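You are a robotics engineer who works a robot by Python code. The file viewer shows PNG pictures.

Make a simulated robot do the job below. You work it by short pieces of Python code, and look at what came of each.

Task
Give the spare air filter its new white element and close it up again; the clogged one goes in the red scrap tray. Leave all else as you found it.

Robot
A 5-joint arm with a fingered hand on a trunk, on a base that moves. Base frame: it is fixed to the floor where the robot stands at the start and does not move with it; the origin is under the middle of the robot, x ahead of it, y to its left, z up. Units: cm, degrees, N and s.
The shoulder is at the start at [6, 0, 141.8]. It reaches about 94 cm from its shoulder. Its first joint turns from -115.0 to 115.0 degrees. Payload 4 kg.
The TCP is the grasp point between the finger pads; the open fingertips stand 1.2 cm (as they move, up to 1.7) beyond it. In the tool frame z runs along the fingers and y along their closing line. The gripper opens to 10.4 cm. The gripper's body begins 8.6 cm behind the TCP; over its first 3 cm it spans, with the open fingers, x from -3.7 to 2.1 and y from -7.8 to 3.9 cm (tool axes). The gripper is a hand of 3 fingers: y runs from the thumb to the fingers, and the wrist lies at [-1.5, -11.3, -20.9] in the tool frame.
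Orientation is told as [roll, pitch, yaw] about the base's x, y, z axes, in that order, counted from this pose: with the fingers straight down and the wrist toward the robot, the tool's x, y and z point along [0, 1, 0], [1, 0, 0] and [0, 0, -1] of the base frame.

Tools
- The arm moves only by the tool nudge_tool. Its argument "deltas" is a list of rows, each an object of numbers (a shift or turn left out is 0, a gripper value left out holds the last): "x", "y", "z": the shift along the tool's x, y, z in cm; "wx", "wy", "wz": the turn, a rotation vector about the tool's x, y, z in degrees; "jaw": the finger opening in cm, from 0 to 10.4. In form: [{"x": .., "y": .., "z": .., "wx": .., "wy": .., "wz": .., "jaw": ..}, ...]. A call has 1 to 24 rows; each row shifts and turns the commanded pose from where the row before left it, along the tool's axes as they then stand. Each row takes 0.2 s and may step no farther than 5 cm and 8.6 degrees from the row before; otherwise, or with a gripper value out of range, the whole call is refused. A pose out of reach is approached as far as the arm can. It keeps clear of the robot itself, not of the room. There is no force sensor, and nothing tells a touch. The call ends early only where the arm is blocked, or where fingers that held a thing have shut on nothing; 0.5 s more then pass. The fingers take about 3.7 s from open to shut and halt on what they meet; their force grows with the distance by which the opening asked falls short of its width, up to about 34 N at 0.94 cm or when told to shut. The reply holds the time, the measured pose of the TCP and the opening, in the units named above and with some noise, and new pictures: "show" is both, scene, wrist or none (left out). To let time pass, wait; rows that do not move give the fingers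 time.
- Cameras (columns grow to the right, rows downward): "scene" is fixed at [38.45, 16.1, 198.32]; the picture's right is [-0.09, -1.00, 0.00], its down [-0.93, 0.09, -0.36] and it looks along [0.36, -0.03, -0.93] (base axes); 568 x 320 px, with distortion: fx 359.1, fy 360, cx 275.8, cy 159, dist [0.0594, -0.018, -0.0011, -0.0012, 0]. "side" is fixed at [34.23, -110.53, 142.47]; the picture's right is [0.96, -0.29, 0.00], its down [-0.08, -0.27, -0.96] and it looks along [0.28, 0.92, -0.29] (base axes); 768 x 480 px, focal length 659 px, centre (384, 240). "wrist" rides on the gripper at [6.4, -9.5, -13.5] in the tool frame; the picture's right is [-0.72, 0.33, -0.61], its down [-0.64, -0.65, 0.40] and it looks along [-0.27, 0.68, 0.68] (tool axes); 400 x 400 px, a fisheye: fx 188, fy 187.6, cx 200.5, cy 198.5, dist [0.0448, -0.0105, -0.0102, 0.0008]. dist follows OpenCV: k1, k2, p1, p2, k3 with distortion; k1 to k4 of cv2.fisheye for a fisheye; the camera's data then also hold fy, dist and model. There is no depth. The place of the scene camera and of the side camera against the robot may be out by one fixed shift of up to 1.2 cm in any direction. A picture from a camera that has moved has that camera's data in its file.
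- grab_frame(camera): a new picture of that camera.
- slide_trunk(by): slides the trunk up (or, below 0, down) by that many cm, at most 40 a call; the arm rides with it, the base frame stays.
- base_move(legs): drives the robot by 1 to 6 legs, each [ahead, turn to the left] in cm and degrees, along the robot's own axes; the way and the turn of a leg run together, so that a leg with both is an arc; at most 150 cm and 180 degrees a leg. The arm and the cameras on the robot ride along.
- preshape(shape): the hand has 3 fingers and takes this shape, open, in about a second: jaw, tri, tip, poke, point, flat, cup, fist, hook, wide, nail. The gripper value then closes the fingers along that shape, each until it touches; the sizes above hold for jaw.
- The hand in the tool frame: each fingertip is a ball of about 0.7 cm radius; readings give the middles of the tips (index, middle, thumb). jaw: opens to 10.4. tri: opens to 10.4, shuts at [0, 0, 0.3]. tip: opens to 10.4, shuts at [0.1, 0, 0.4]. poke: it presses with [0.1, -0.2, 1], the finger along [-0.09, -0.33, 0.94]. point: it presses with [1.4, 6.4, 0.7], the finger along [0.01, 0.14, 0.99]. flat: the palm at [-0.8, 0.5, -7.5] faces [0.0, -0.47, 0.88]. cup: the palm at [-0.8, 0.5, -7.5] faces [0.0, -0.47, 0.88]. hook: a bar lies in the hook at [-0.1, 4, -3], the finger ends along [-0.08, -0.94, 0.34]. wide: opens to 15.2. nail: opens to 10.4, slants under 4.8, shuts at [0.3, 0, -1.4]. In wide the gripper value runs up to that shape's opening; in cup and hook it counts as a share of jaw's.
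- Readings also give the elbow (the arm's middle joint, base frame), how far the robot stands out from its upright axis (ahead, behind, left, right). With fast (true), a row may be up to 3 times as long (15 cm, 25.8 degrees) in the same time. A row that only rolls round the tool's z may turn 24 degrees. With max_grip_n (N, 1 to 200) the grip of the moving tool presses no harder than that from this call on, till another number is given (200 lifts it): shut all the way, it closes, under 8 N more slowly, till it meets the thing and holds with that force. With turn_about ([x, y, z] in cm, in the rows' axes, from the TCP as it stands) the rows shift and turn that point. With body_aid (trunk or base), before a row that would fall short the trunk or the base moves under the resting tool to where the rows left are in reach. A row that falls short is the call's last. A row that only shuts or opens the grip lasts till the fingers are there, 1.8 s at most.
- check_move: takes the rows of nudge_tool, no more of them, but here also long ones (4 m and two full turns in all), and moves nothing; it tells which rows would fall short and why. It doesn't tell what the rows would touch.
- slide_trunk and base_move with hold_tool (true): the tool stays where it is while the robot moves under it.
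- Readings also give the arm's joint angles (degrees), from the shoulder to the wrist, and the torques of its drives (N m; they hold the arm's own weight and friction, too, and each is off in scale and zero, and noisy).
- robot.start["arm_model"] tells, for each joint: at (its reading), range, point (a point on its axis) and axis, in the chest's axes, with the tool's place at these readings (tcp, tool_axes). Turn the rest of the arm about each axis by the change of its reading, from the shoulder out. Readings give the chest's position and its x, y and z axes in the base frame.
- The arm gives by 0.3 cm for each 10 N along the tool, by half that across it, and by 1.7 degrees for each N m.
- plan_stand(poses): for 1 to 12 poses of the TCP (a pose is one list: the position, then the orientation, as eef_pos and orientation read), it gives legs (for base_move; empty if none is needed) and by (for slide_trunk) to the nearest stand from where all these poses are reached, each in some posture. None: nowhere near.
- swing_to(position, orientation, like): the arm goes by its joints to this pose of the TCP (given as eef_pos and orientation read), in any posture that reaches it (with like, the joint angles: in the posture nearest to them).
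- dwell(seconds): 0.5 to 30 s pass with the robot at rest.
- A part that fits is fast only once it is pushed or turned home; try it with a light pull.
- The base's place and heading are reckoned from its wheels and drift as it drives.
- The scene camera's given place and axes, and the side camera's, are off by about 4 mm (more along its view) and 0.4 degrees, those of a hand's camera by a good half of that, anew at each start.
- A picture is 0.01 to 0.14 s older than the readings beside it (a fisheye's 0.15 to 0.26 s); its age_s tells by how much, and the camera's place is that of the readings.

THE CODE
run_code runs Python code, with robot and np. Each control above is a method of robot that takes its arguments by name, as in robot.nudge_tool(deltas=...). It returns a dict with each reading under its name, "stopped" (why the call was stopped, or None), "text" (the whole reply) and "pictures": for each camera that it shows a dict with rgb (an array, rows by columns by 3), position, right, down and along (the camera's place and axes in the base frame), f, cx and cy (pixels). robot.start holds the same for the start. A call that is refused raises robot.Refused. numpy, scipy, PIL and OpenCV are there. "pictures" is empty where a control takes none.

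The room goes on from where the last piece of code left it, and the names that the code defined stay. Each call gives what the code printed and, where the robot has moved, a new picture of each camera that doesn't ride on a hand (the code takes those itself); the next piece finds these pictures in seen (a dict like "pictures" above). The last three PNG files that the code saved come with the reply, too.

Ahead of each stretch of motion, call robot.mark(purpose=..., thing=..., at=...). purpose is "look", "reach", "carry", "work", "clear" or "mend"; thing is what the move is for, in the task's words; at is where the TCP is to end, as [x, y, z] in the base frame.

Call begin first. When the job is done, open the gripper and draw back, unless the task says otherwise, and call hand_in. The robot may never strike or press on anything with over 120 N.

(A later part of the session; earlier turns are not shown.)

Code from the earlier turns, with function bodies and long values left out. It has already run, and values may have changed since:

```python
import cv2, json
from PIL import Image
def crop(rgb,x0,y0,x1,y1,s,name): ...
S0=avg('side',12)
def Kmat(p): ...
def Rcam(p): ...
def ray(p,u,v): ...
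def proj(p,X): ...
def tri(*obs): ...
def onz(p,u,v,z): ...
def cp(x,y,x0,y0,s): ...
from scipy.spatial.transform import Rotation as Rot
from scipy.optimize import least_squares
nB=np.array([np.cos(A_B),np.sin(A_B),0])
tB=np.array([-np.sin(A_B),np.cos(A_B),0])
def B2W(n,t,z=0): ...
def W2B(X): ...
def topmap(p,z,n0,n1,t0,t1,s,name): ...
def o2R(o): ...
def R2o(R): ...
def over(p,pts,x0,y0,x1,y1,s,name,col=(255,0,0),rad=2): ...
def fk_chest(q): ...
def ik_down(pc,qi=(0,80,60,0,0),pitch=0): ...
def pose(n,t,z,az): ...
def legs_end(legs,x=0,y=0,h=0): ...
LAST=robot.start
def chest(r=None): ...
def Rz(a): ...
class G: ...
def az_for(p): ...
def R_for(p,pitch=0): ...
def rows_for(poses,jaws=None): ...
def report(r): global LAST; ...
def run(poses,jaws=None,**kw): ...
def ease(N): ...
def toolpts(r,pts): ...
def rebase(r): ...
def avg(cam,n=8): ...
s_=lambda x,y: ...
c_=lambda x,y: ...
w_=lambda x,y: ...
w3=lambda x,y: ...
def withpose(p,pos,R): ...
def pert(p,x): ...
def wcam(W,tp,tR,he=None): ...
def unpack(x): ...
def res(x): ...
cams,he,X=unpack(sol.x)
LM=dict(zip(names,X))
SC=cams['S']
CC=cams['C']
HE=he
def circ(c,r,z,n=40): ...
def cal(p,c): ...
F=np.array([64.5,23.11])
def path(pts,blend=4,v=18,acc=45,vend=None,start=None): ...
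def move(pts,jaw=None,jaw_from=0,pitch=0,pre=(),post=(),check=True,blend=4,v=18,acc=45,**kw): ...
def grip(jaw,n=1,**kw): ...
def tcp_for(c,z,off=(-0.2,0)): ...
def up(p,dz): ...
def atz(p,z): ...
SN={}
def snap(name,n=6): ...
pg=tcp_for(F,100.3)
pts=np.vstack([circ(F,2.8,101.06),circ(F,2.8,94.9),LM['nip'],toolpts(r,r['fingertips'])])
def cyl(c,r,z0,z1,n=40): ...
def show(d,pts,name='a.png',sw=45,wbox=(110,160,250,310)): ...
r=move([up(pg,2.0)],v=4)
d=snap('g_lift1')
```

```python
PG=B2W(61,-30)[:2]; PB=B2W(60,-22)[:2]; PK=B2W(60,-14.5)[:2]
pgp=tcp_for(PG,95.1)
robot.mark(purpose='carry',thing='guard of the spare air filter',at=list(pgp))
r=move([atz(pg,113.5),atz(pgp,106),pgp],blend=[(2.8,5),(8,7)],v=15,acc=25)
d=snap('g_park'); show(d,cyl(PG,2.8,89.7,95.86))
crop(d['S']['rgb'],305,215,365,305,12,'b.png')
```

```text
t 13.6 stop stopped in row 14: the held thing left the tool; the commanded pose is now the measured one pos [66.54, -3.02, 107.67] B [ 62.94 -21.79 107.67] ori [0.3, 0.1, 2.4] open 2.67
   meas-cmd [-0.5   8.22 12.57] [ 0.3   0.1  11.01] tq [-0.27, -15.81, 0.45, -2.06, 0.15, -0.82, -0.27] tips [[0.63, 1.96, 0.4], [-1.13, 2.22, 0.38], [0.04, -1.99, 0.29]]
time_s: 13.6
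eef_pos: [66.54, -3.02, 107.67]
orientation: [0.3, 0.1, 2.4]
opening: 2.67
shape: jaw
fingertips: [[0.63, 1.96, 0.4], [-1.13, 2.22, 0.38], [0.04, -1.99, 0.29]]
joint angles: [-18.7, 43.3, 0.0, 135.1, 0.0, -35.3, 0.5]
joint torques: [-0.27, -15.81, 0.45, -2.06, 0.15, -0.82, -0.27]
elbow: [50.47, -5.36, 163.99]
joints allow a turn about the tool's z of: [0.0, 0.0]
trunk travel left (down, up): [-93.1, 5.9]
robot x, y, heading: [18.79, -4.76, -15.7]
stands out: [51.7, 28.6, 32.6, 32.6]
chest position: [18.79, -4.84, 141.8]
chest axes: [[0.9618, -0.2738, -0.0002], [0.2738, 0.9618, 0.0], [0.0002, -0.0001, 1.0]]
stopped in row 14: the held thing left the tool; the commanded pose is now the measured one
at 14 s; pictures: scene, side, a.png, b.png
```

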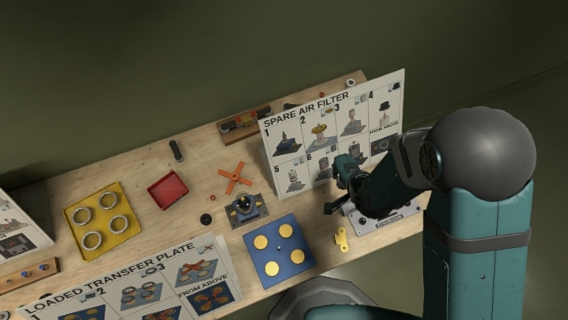

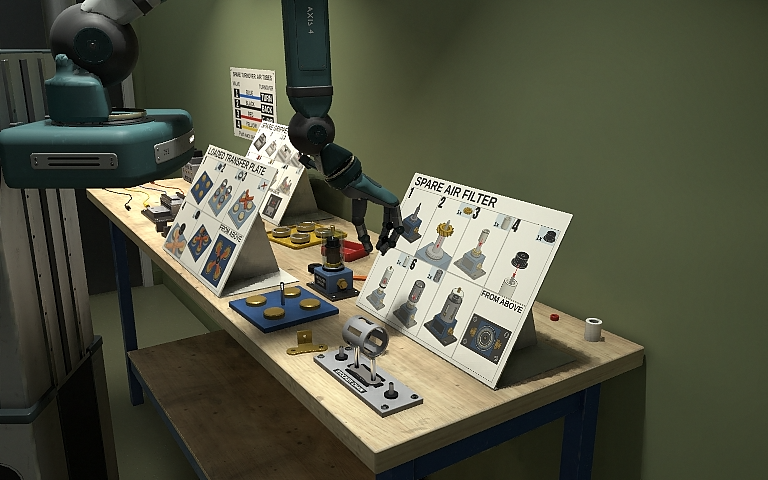

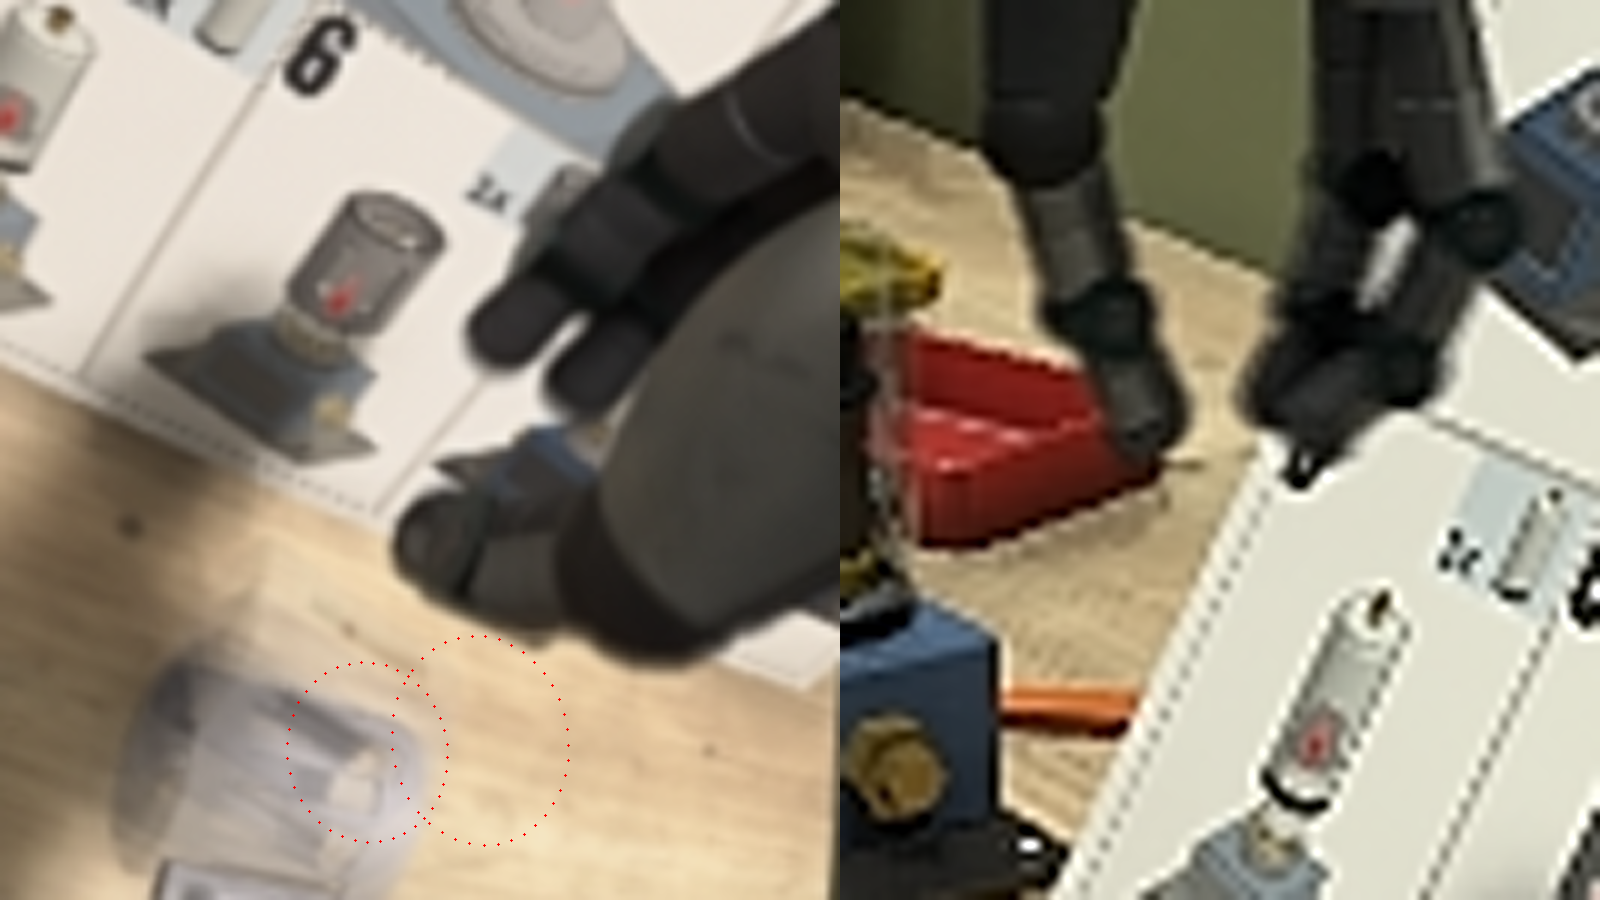

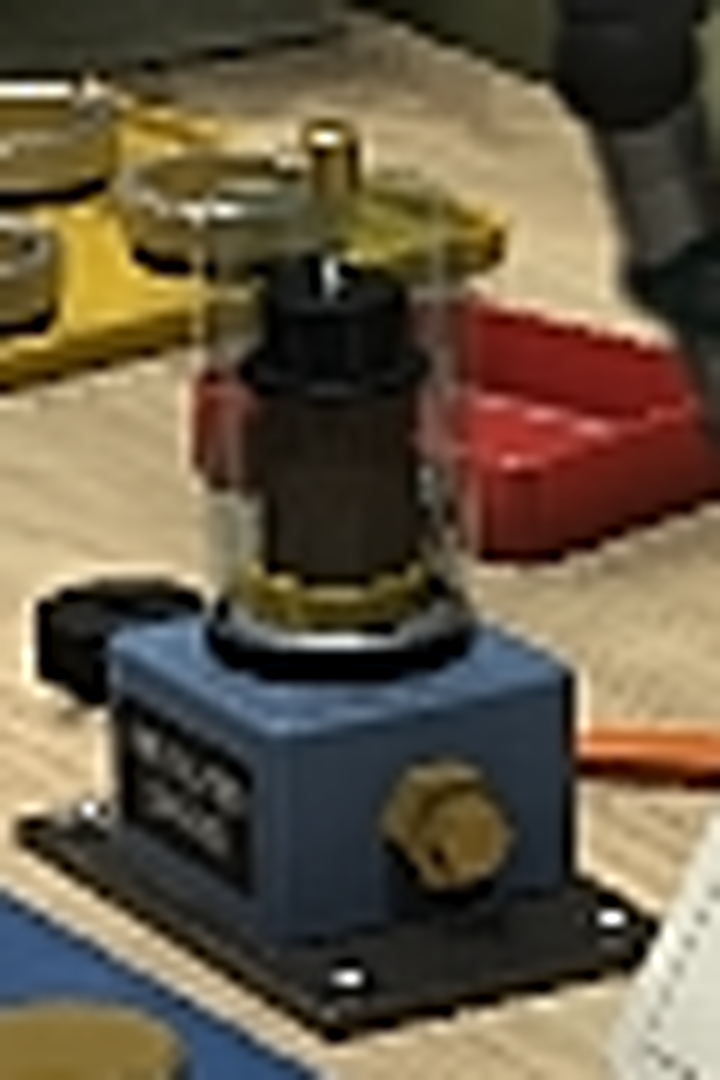

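```python
G.p=np.array(LAST['eef_pos'],float); G.R=o2R(LAST['orientation'])
def run(poses,jaws=None,**kw):
    rows=rows_for(poses,jaws); r=robot.nudge_tool(deltas=rows,**kw)
    G.p,G.R=np.array(poses[-1][0],float),poses[-1][1]
    report(r)
    if r['stopped']:
        print(r['text']); G.p=np.array(r['eef_pos'],float); G.R=o2R(r['orientation'])
    return r
import time; time.sleep(2.5)
d=snap('g_fell'); d2=snap('g_fell2')
print(np.abs(d['S']['f32']-d2['S']['f32'])[300:380,330:420].max())
crop(d2['W']['rgb'],0,0,400,400,3,'a.png'); crop(d2['S']['rgb'],270,270,470,430,6,'b.png'); crop(d2['C']['rgb'],280,140,450,290,6,'c.png')
```

```text
2.166666666666657
at 14 s; pictures: a.png, b.png, c.png
```

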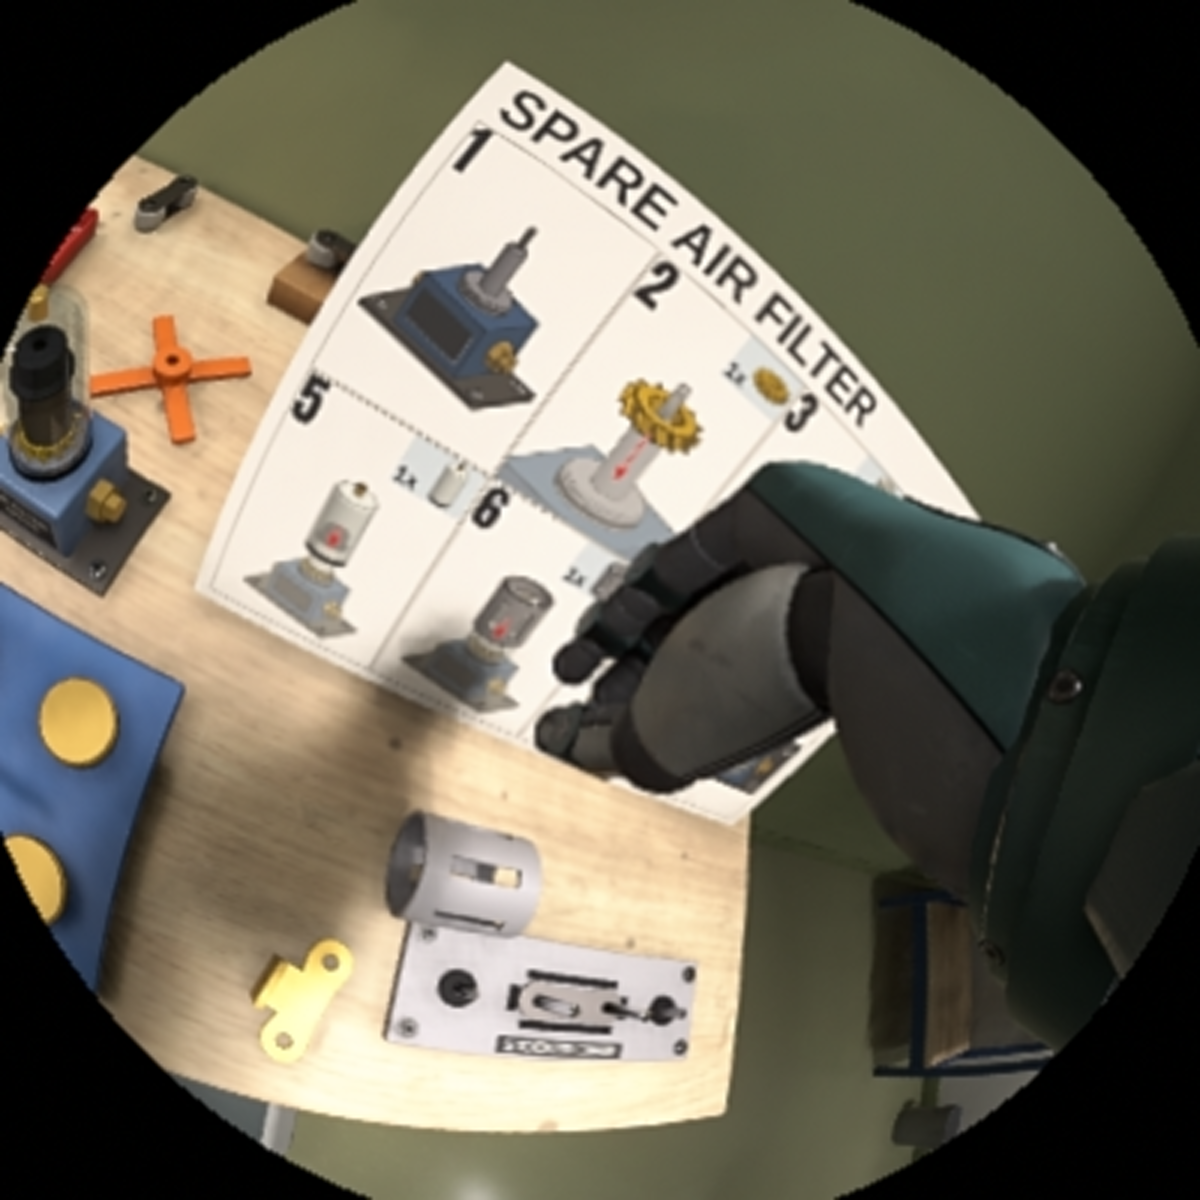

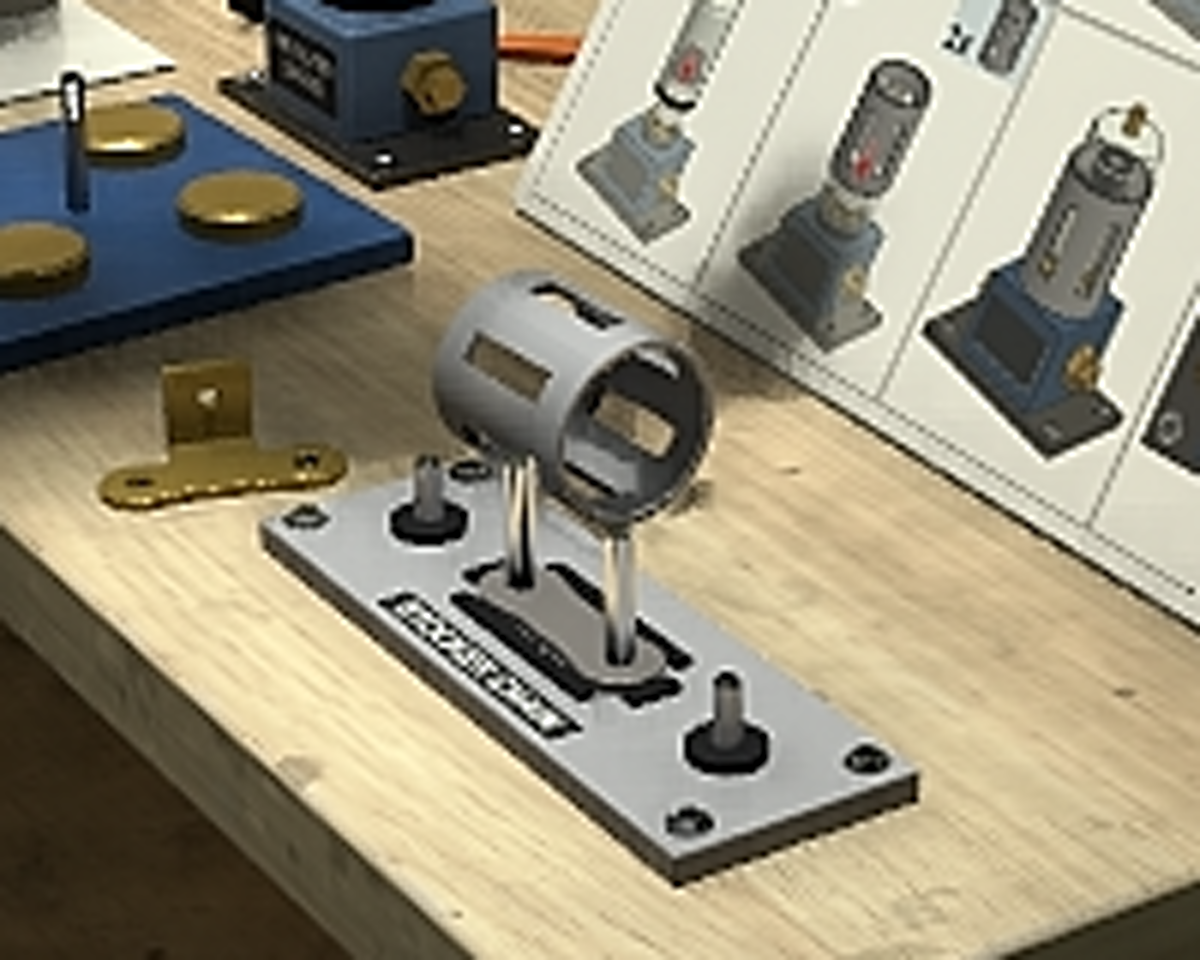

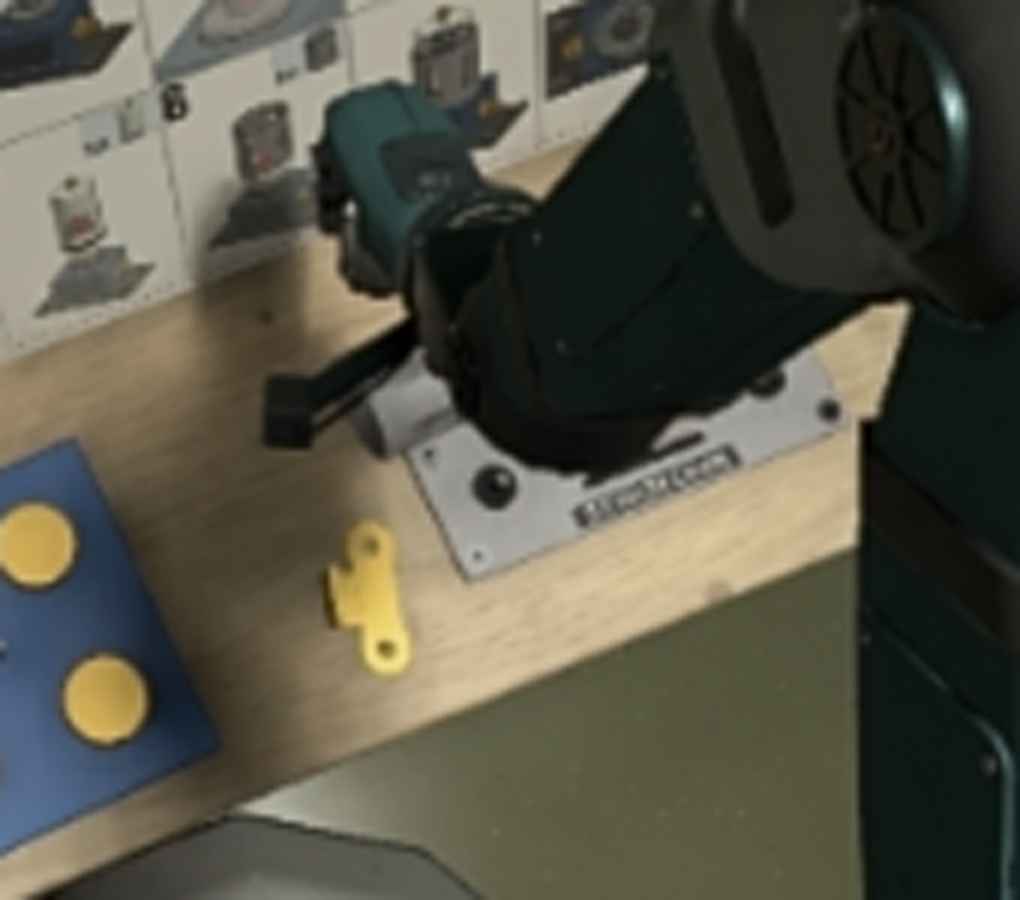

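```python
def enh(p,x0,y0,x1,y1,s,name,gamma=1):
    f=p['f32'][y0:y1,x0:x1]; f=np.clip((f/255)**gamma*255,0,255)
    im=np.clip(cv2.resize(f,None,fx=s,fy=s,interpolation=cv2.INTER_LANCZOS4),0,255).astype(np.uint8); Image.fromarray(im).save(name)
enh(d2['W'],120,260,190,320,16,'a.png',1.3); enh(d2['S'],335,308,397,365,18,'b.png',.9); enh(SN['g_open']['W'],135,190,230,280,12,'c.png',.7)
```

```text
at 14 s; pictures: a.png, b.png, c.png
```

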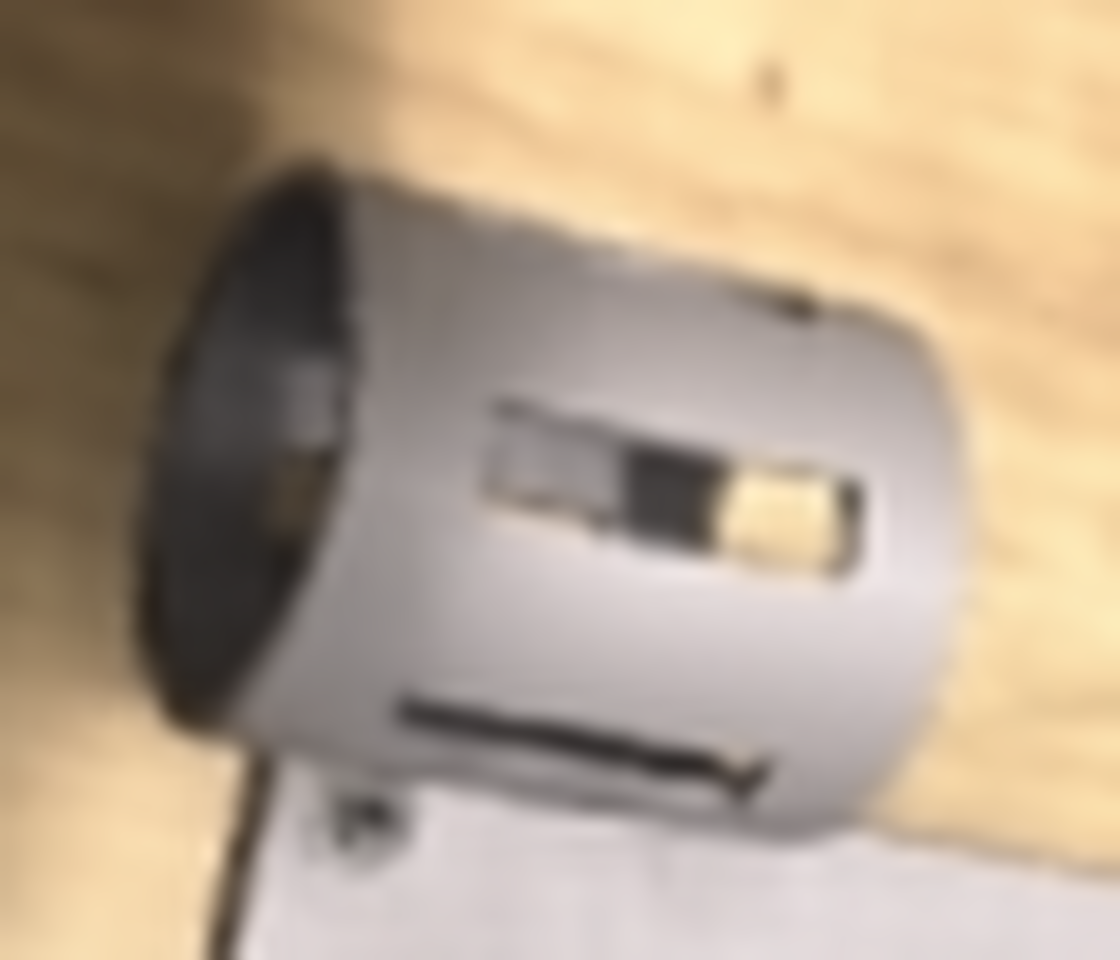

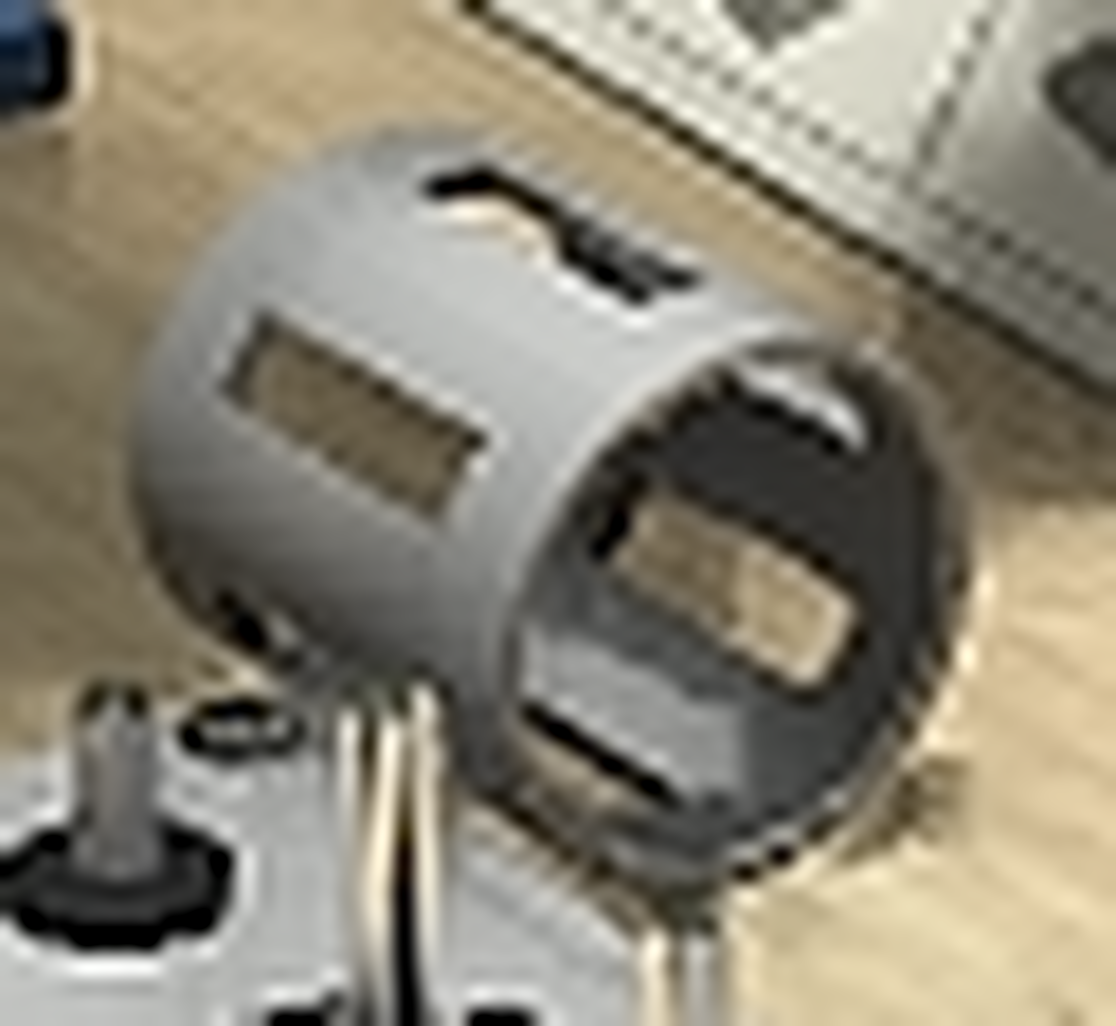

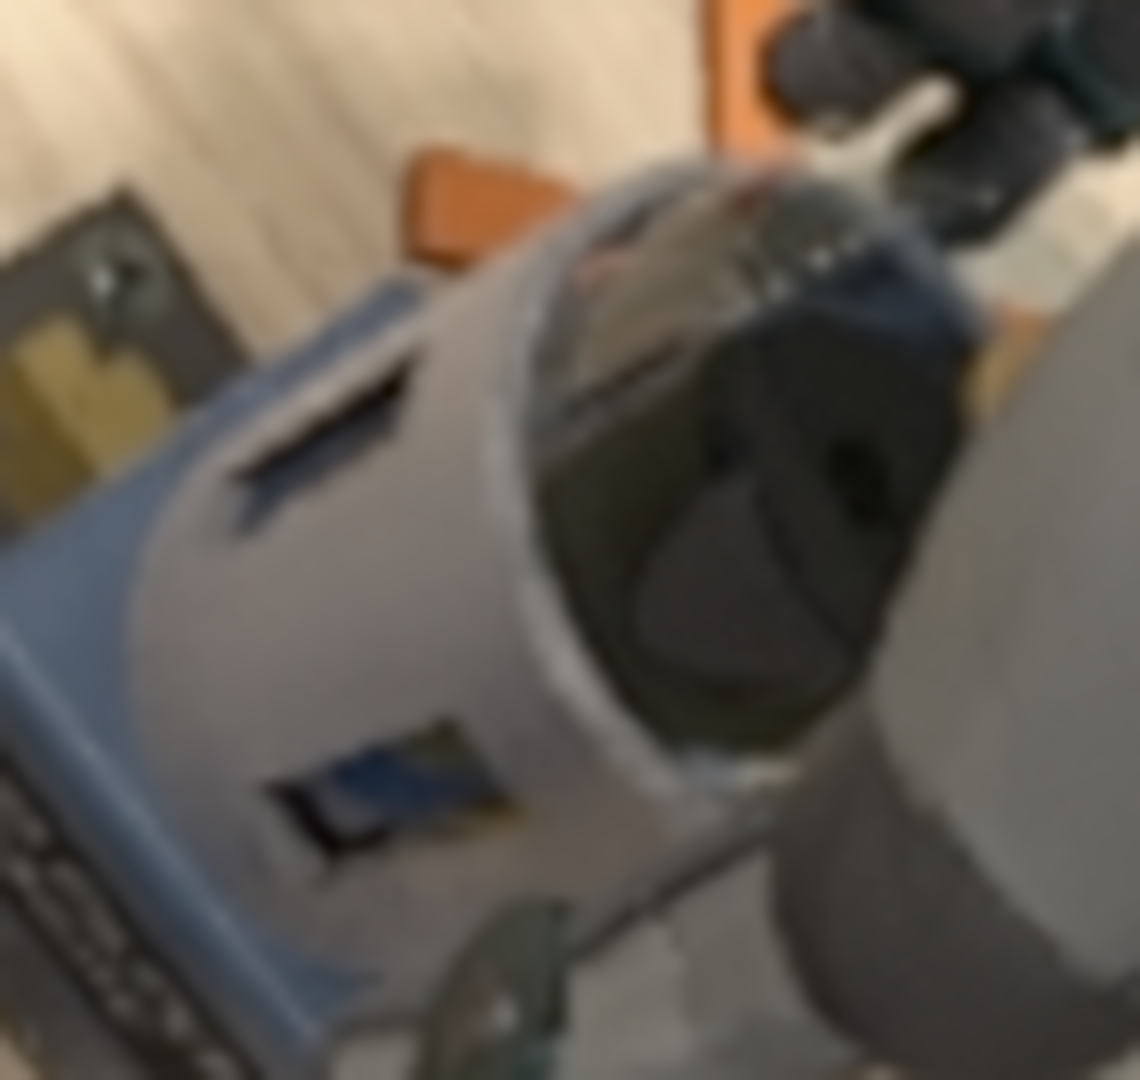

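```python
from scipy.ndimage import map_coordinates, gaussian_filter
def frame(a):
    a=np.array(a,float)/np.linalg.norm(a); h=np.array([0,0,1.]) if abs(a[2])<.8 else nB
    e1=h-a*(h@a); e1/=np.linalg.norm(e1); return e1,np.cross(a,e1),a
def ring(c,a,r,h,n=48):
    e1,e2,a=frame(a); t=np.linspace(0,2*np.pi,n,endpoint=False); return np.array(c)+a*h+r*(np.outer(np.cos(t),e1)+np.outer(np.sin(t),e2))
def sil(p,c,a,r,h0,h1,n=20):
    a=np.array(a)/np.linalg.norm(a); v=np.array(p['position'])-c; v=v-a*(v@a); D=np.linalg.norm(v); v/=D; w=np.cross(a,v); cs=r/D; sn=np.sqrt(1-cs*cs)
    return [np.array(c)+np.outer(np.linspace(h0,h1,n),a)+r*(cs*v+sg*sn*w) for sg in (1,-1)]
def dcurve(uv,pts):
    A=uv[:-1];Bv=uv[1:]-A; out=[]
    for q in pts:
        s=np.clip(((q-A)*Bv).sum(1)/(Bv*Bv).sum(1),0,1); dd=np.linalg.norm(A+Bv*s[:,None]-q,axis=1); i=dd.argmin()
        out.append(dd[i]*np.sign(Bv[i,0]*(q-A[i])[1]-Bv[i,1]*(q-A[i])[0]))
    return np.array(out)
wa=lambda L:np.array([cp(x,y,120,260,16) for x,y in L]); sa=lambda L:np.array([cp(x,y,335,308,18) for x,y in L])
Wl=wa([(345,200),(360,300),(355,420),(325,550),(270,670),(200,738),(137,620),(145,480),(185,310),(250,195)]); Wr=wa([(930,345),(965,450),(972,560),(945,700),(880,805)])
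Sr=sa([(485,650),(520,505),(620,380),(760,322),(900,385),(965,500),(960,640),(880,790),(760,880)]); Sl=sa([(125,460),(160,330),(260,190),(400,122)])
def lyp(x): 
    return B2W(x[0],x[1],x[2]),Rz(x[3])@tB
def f(x):
    c,a=lyp(x); L=x[4]; W=pert(d2['W'],np.r_[x[6:9],0,0,0]); S=d2['S']; cl=lambda P_:np.vstack([P_,P_[:1]])
    return np.r_[dcurve(proj(W,cl(ring(c,a,x[5],L/2))),Wl),dcurve(proj(W,cl(ring(c,a,x[5],-L/2))),Wr),dcurve(proj(S,cl(ring(c,a,x[5],L/2))),Sl),dcurve(proj(S,cl(ring(c,a,x[5],-L/2))),Sr),x[6:9]*3]
so=least_squares(f,[58,-26.5,92.5,0,6.2,2.8,0,0,0]); print(so.x.round(2),np.std(so.fun))
cL,aL=lyp(so.x); Wf=pert(d2['W'],np.r_[so.x[6:9],0,0,0])
def unwrap(p,c,a,r=2.8,s=50):
    a=np.array(a,float); v=np.array(p['position'])-c; v-=a*(v@a); v/=np.linalg.norm(v); w=np.cross(a,v)
    H,T=np.meshgrid(np.arange(4,-4,-1/s),np.arange(-1.3,1.3,1/s/r),indexing='ij')
    X=c+H[...,None]*a+r*(np.cos(T)[...,None]*v+np.sin(T)[...,None]*w)
    uv=proj(p,X.reshape(-1,3)).reshape(*H.shape,2).astype(np.float32); im=cv2.remap(p['rgb'],uv[...,0],uv[...,1],cv2.INTER_CUBIC)
    for h in (3.1,1.85,-1.85,-3.1): im[int((4-h)*s),::6]=(255,0,0)
    return im
cU=np.r_[F,97.98]
top=np.hstack([unwrap(Wf,cL,aL),unwrap(d2['S'],cL,aL),unwrap(SN['g_lift1']['S'],up(cU,1.9),[0,0,1])]); bot=np.hstack([unwrap(cams['W2'],cU,[0,0,1]),unwrap(cal(S0,SC),cU,[0,0,1]),unwrap(SN['g_open']['W'],cU,[0,0,1])])
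Image.fromarray(cv2.resize(np.vstack([top,bot]),None,fx=1.4,fy=1.4)).save('a.png')
```

```text
[ 5.823e+01 -2.545e+01  9.275e+01  2.470e+00  6.230e+00  2.910e+00
 -1.600e-01  1.000e-02 -1.100e-01] 0.37587734423185054
at 14 s; pictures: a.png
```

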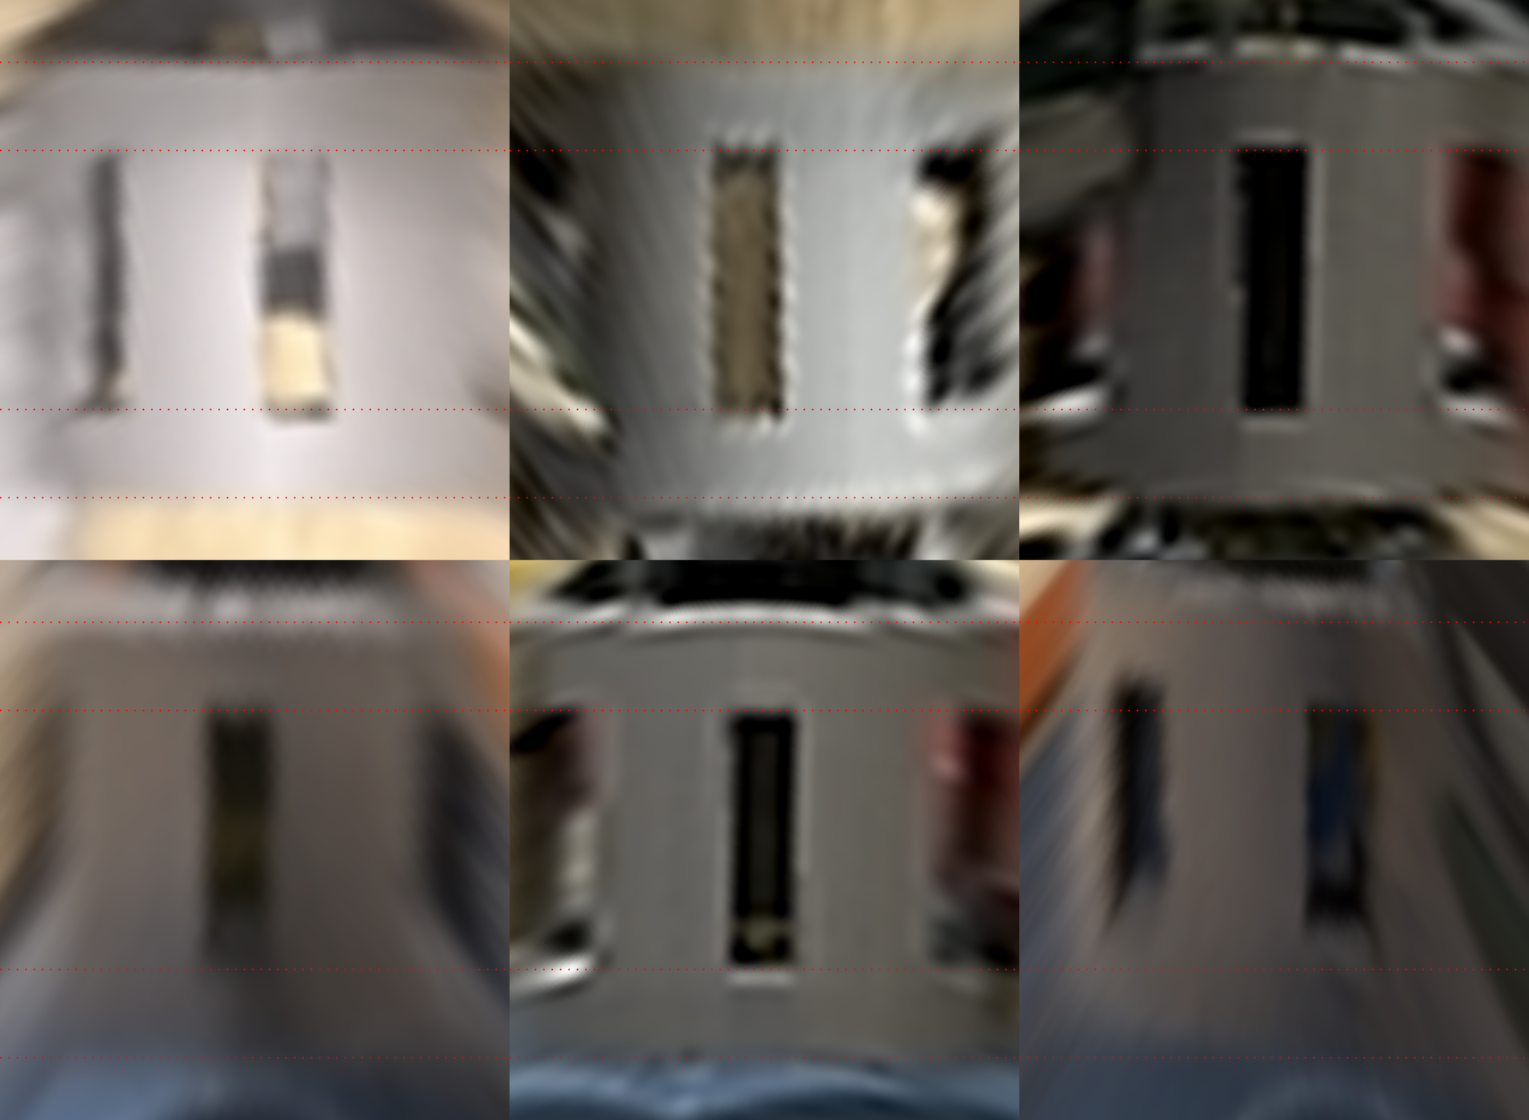

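```python
ims=[]
for k in ('g_open','g_grip','g_lift1'):
    f=SN[k]['W']['f32'][185:290,135:235]; f=np.clip((f/255)**.6*255,0,255)
    im=np.clip(cv2.resize(f,None,fx=8,fy=8,interpolation=cv2.INTER_CUBIC),0,255).astype(np.uint8); ims.append(im)
g=[cv2.cvtColor(i,cv2.COLOR_RGB2GRAY) for i in ims]
Image.fromarray(np.hstack([np.dstack([g[0],g[1],g[1]]),np.dstack([g[1],g[2],g[2]])])).save('a.png')
for im in ims: im[::80,::2]=(255,255,0); im[::2,::80]=(255,255,0)
Image.fromarray(np.hstack(ims[1:])).save('b.png')
print([W2B(p).tolist() for p in path([atz(pg,113.5),atz(pgp,106),pgp],[(2.8,5),(8,7)],15,25,start=up(pg,2))])
```

```text
[[68.34, 4.03, 102.79], [68.34, 4.03, 104.28], [68.34, 4.03, 106.75], [68.34, 4.03, 109.73], [68.16, 3.15, 112.39], [67.54, 0.29, 112.63], [66.93, -2.57, 112.04], [66.32, -5.42, 111.41], [65.71, -8.27, 110.78], [65.1, -11.12, 110.14], [64.48, -13.97, 109.51], [63.87, -16.82, 108.88], [63.26, -19.67, 108.25], [62.65, -22.52, 107.61], [62.06, -25.27, 106.64], [61.55, -27.65, 104.94], [61.21, -29.23, 102.46], [61.09, -29.8, 99.55], [61.08, -29.82, 97.08], [61.08, -29.82, 95.59], [61.08, -29.82, 95.1]]
at 14 s; pictures: a.png, b.png
```

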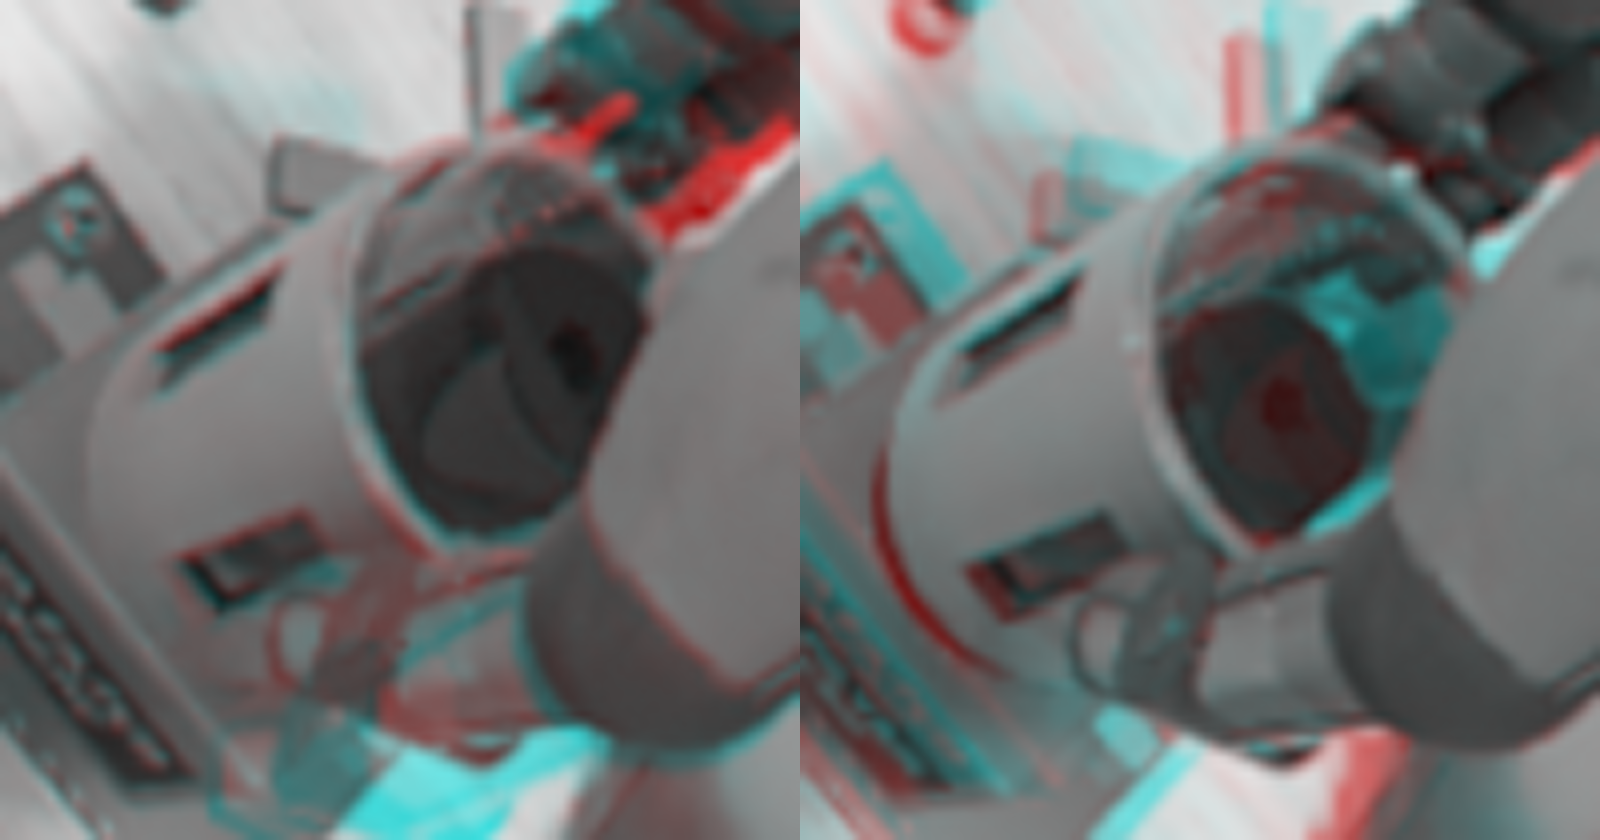

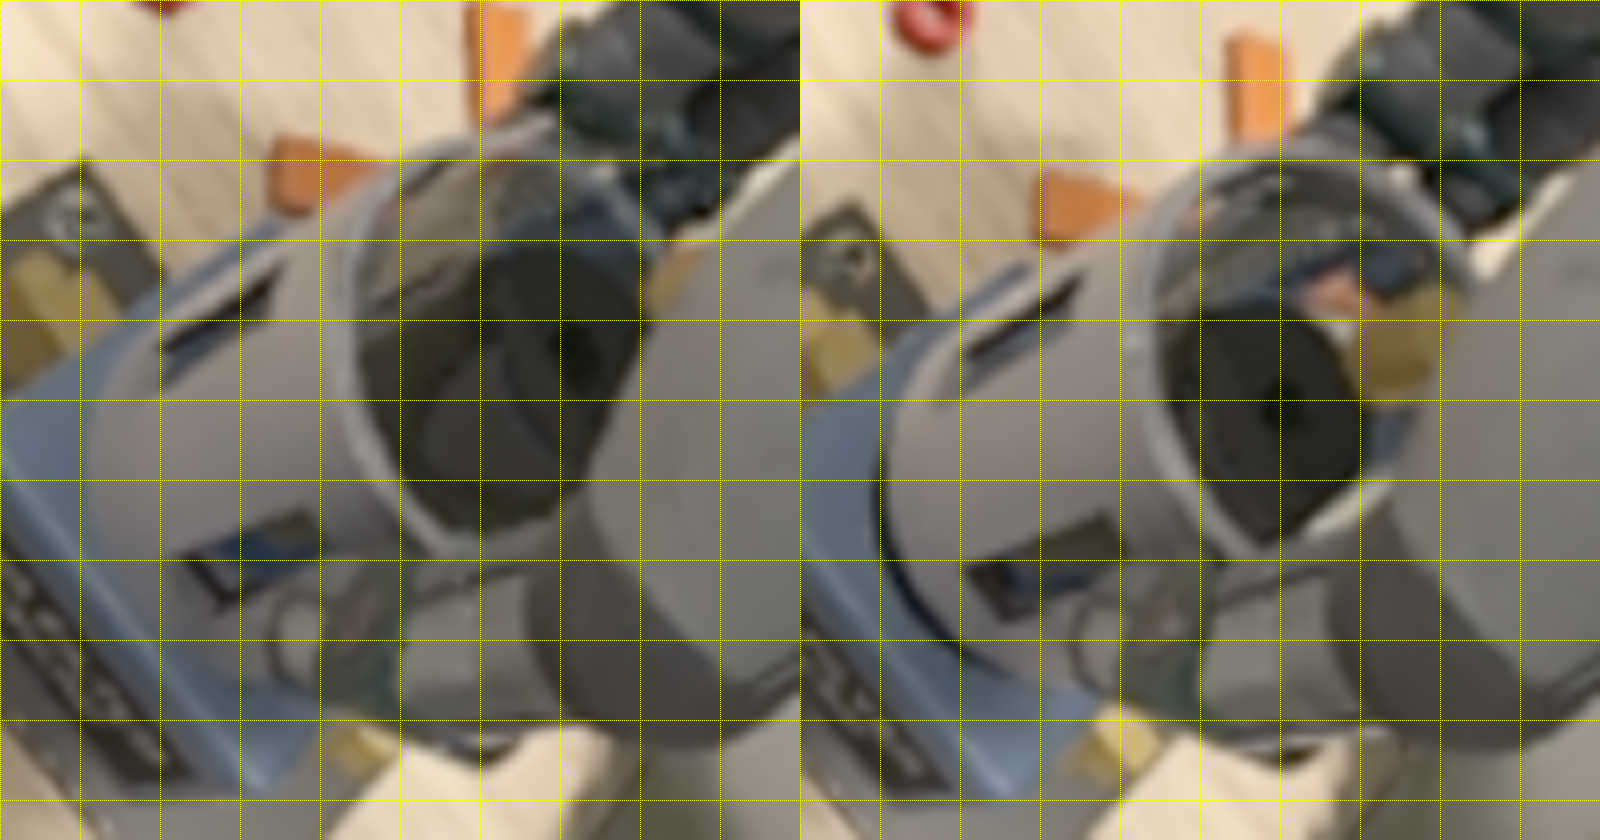

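```python
G.sh=np.array([18.78,-4.79,141.82])+Rz(-15.89)@np.array([6,-.02,0])
pb=tcp_for(F,101.9,(0.0,-0.1))
robot.mark(purpose='reach',thing='clear bowl of the spare air filter',at=list(pb))
r=move([atz(pb,108.5),pb],jaw=7.2,blend=[(5,3)],v=11,acc=30)
d=snap('b_open'); show(d,np.vstack([cyl(F,2.3,95.3,103.1),list(LM.values())]))
enh(d['W'],110,170,240,290,9,'b.png',.7)
```

```text
t 18.3 stop None pos [64.66, 23.34, 101.91] B [ 68.63   4.01 101.91] ori [0.3, -0.2, 34.5] open 6.96
   meas-cmd [0.08 0.17 0.01] [ 0.3  -0.2  -0.15] tq [-0.75, -17.89, 0.49, -3.81, 0.11, -0.85, -0.22] tips [[0.57, 4.37, 0.37], [-1.09, 4.33, 0.43], [0.04, -4.44, 0.3]]
at 18 s; pictures: scene, side, a.png, b.png
```

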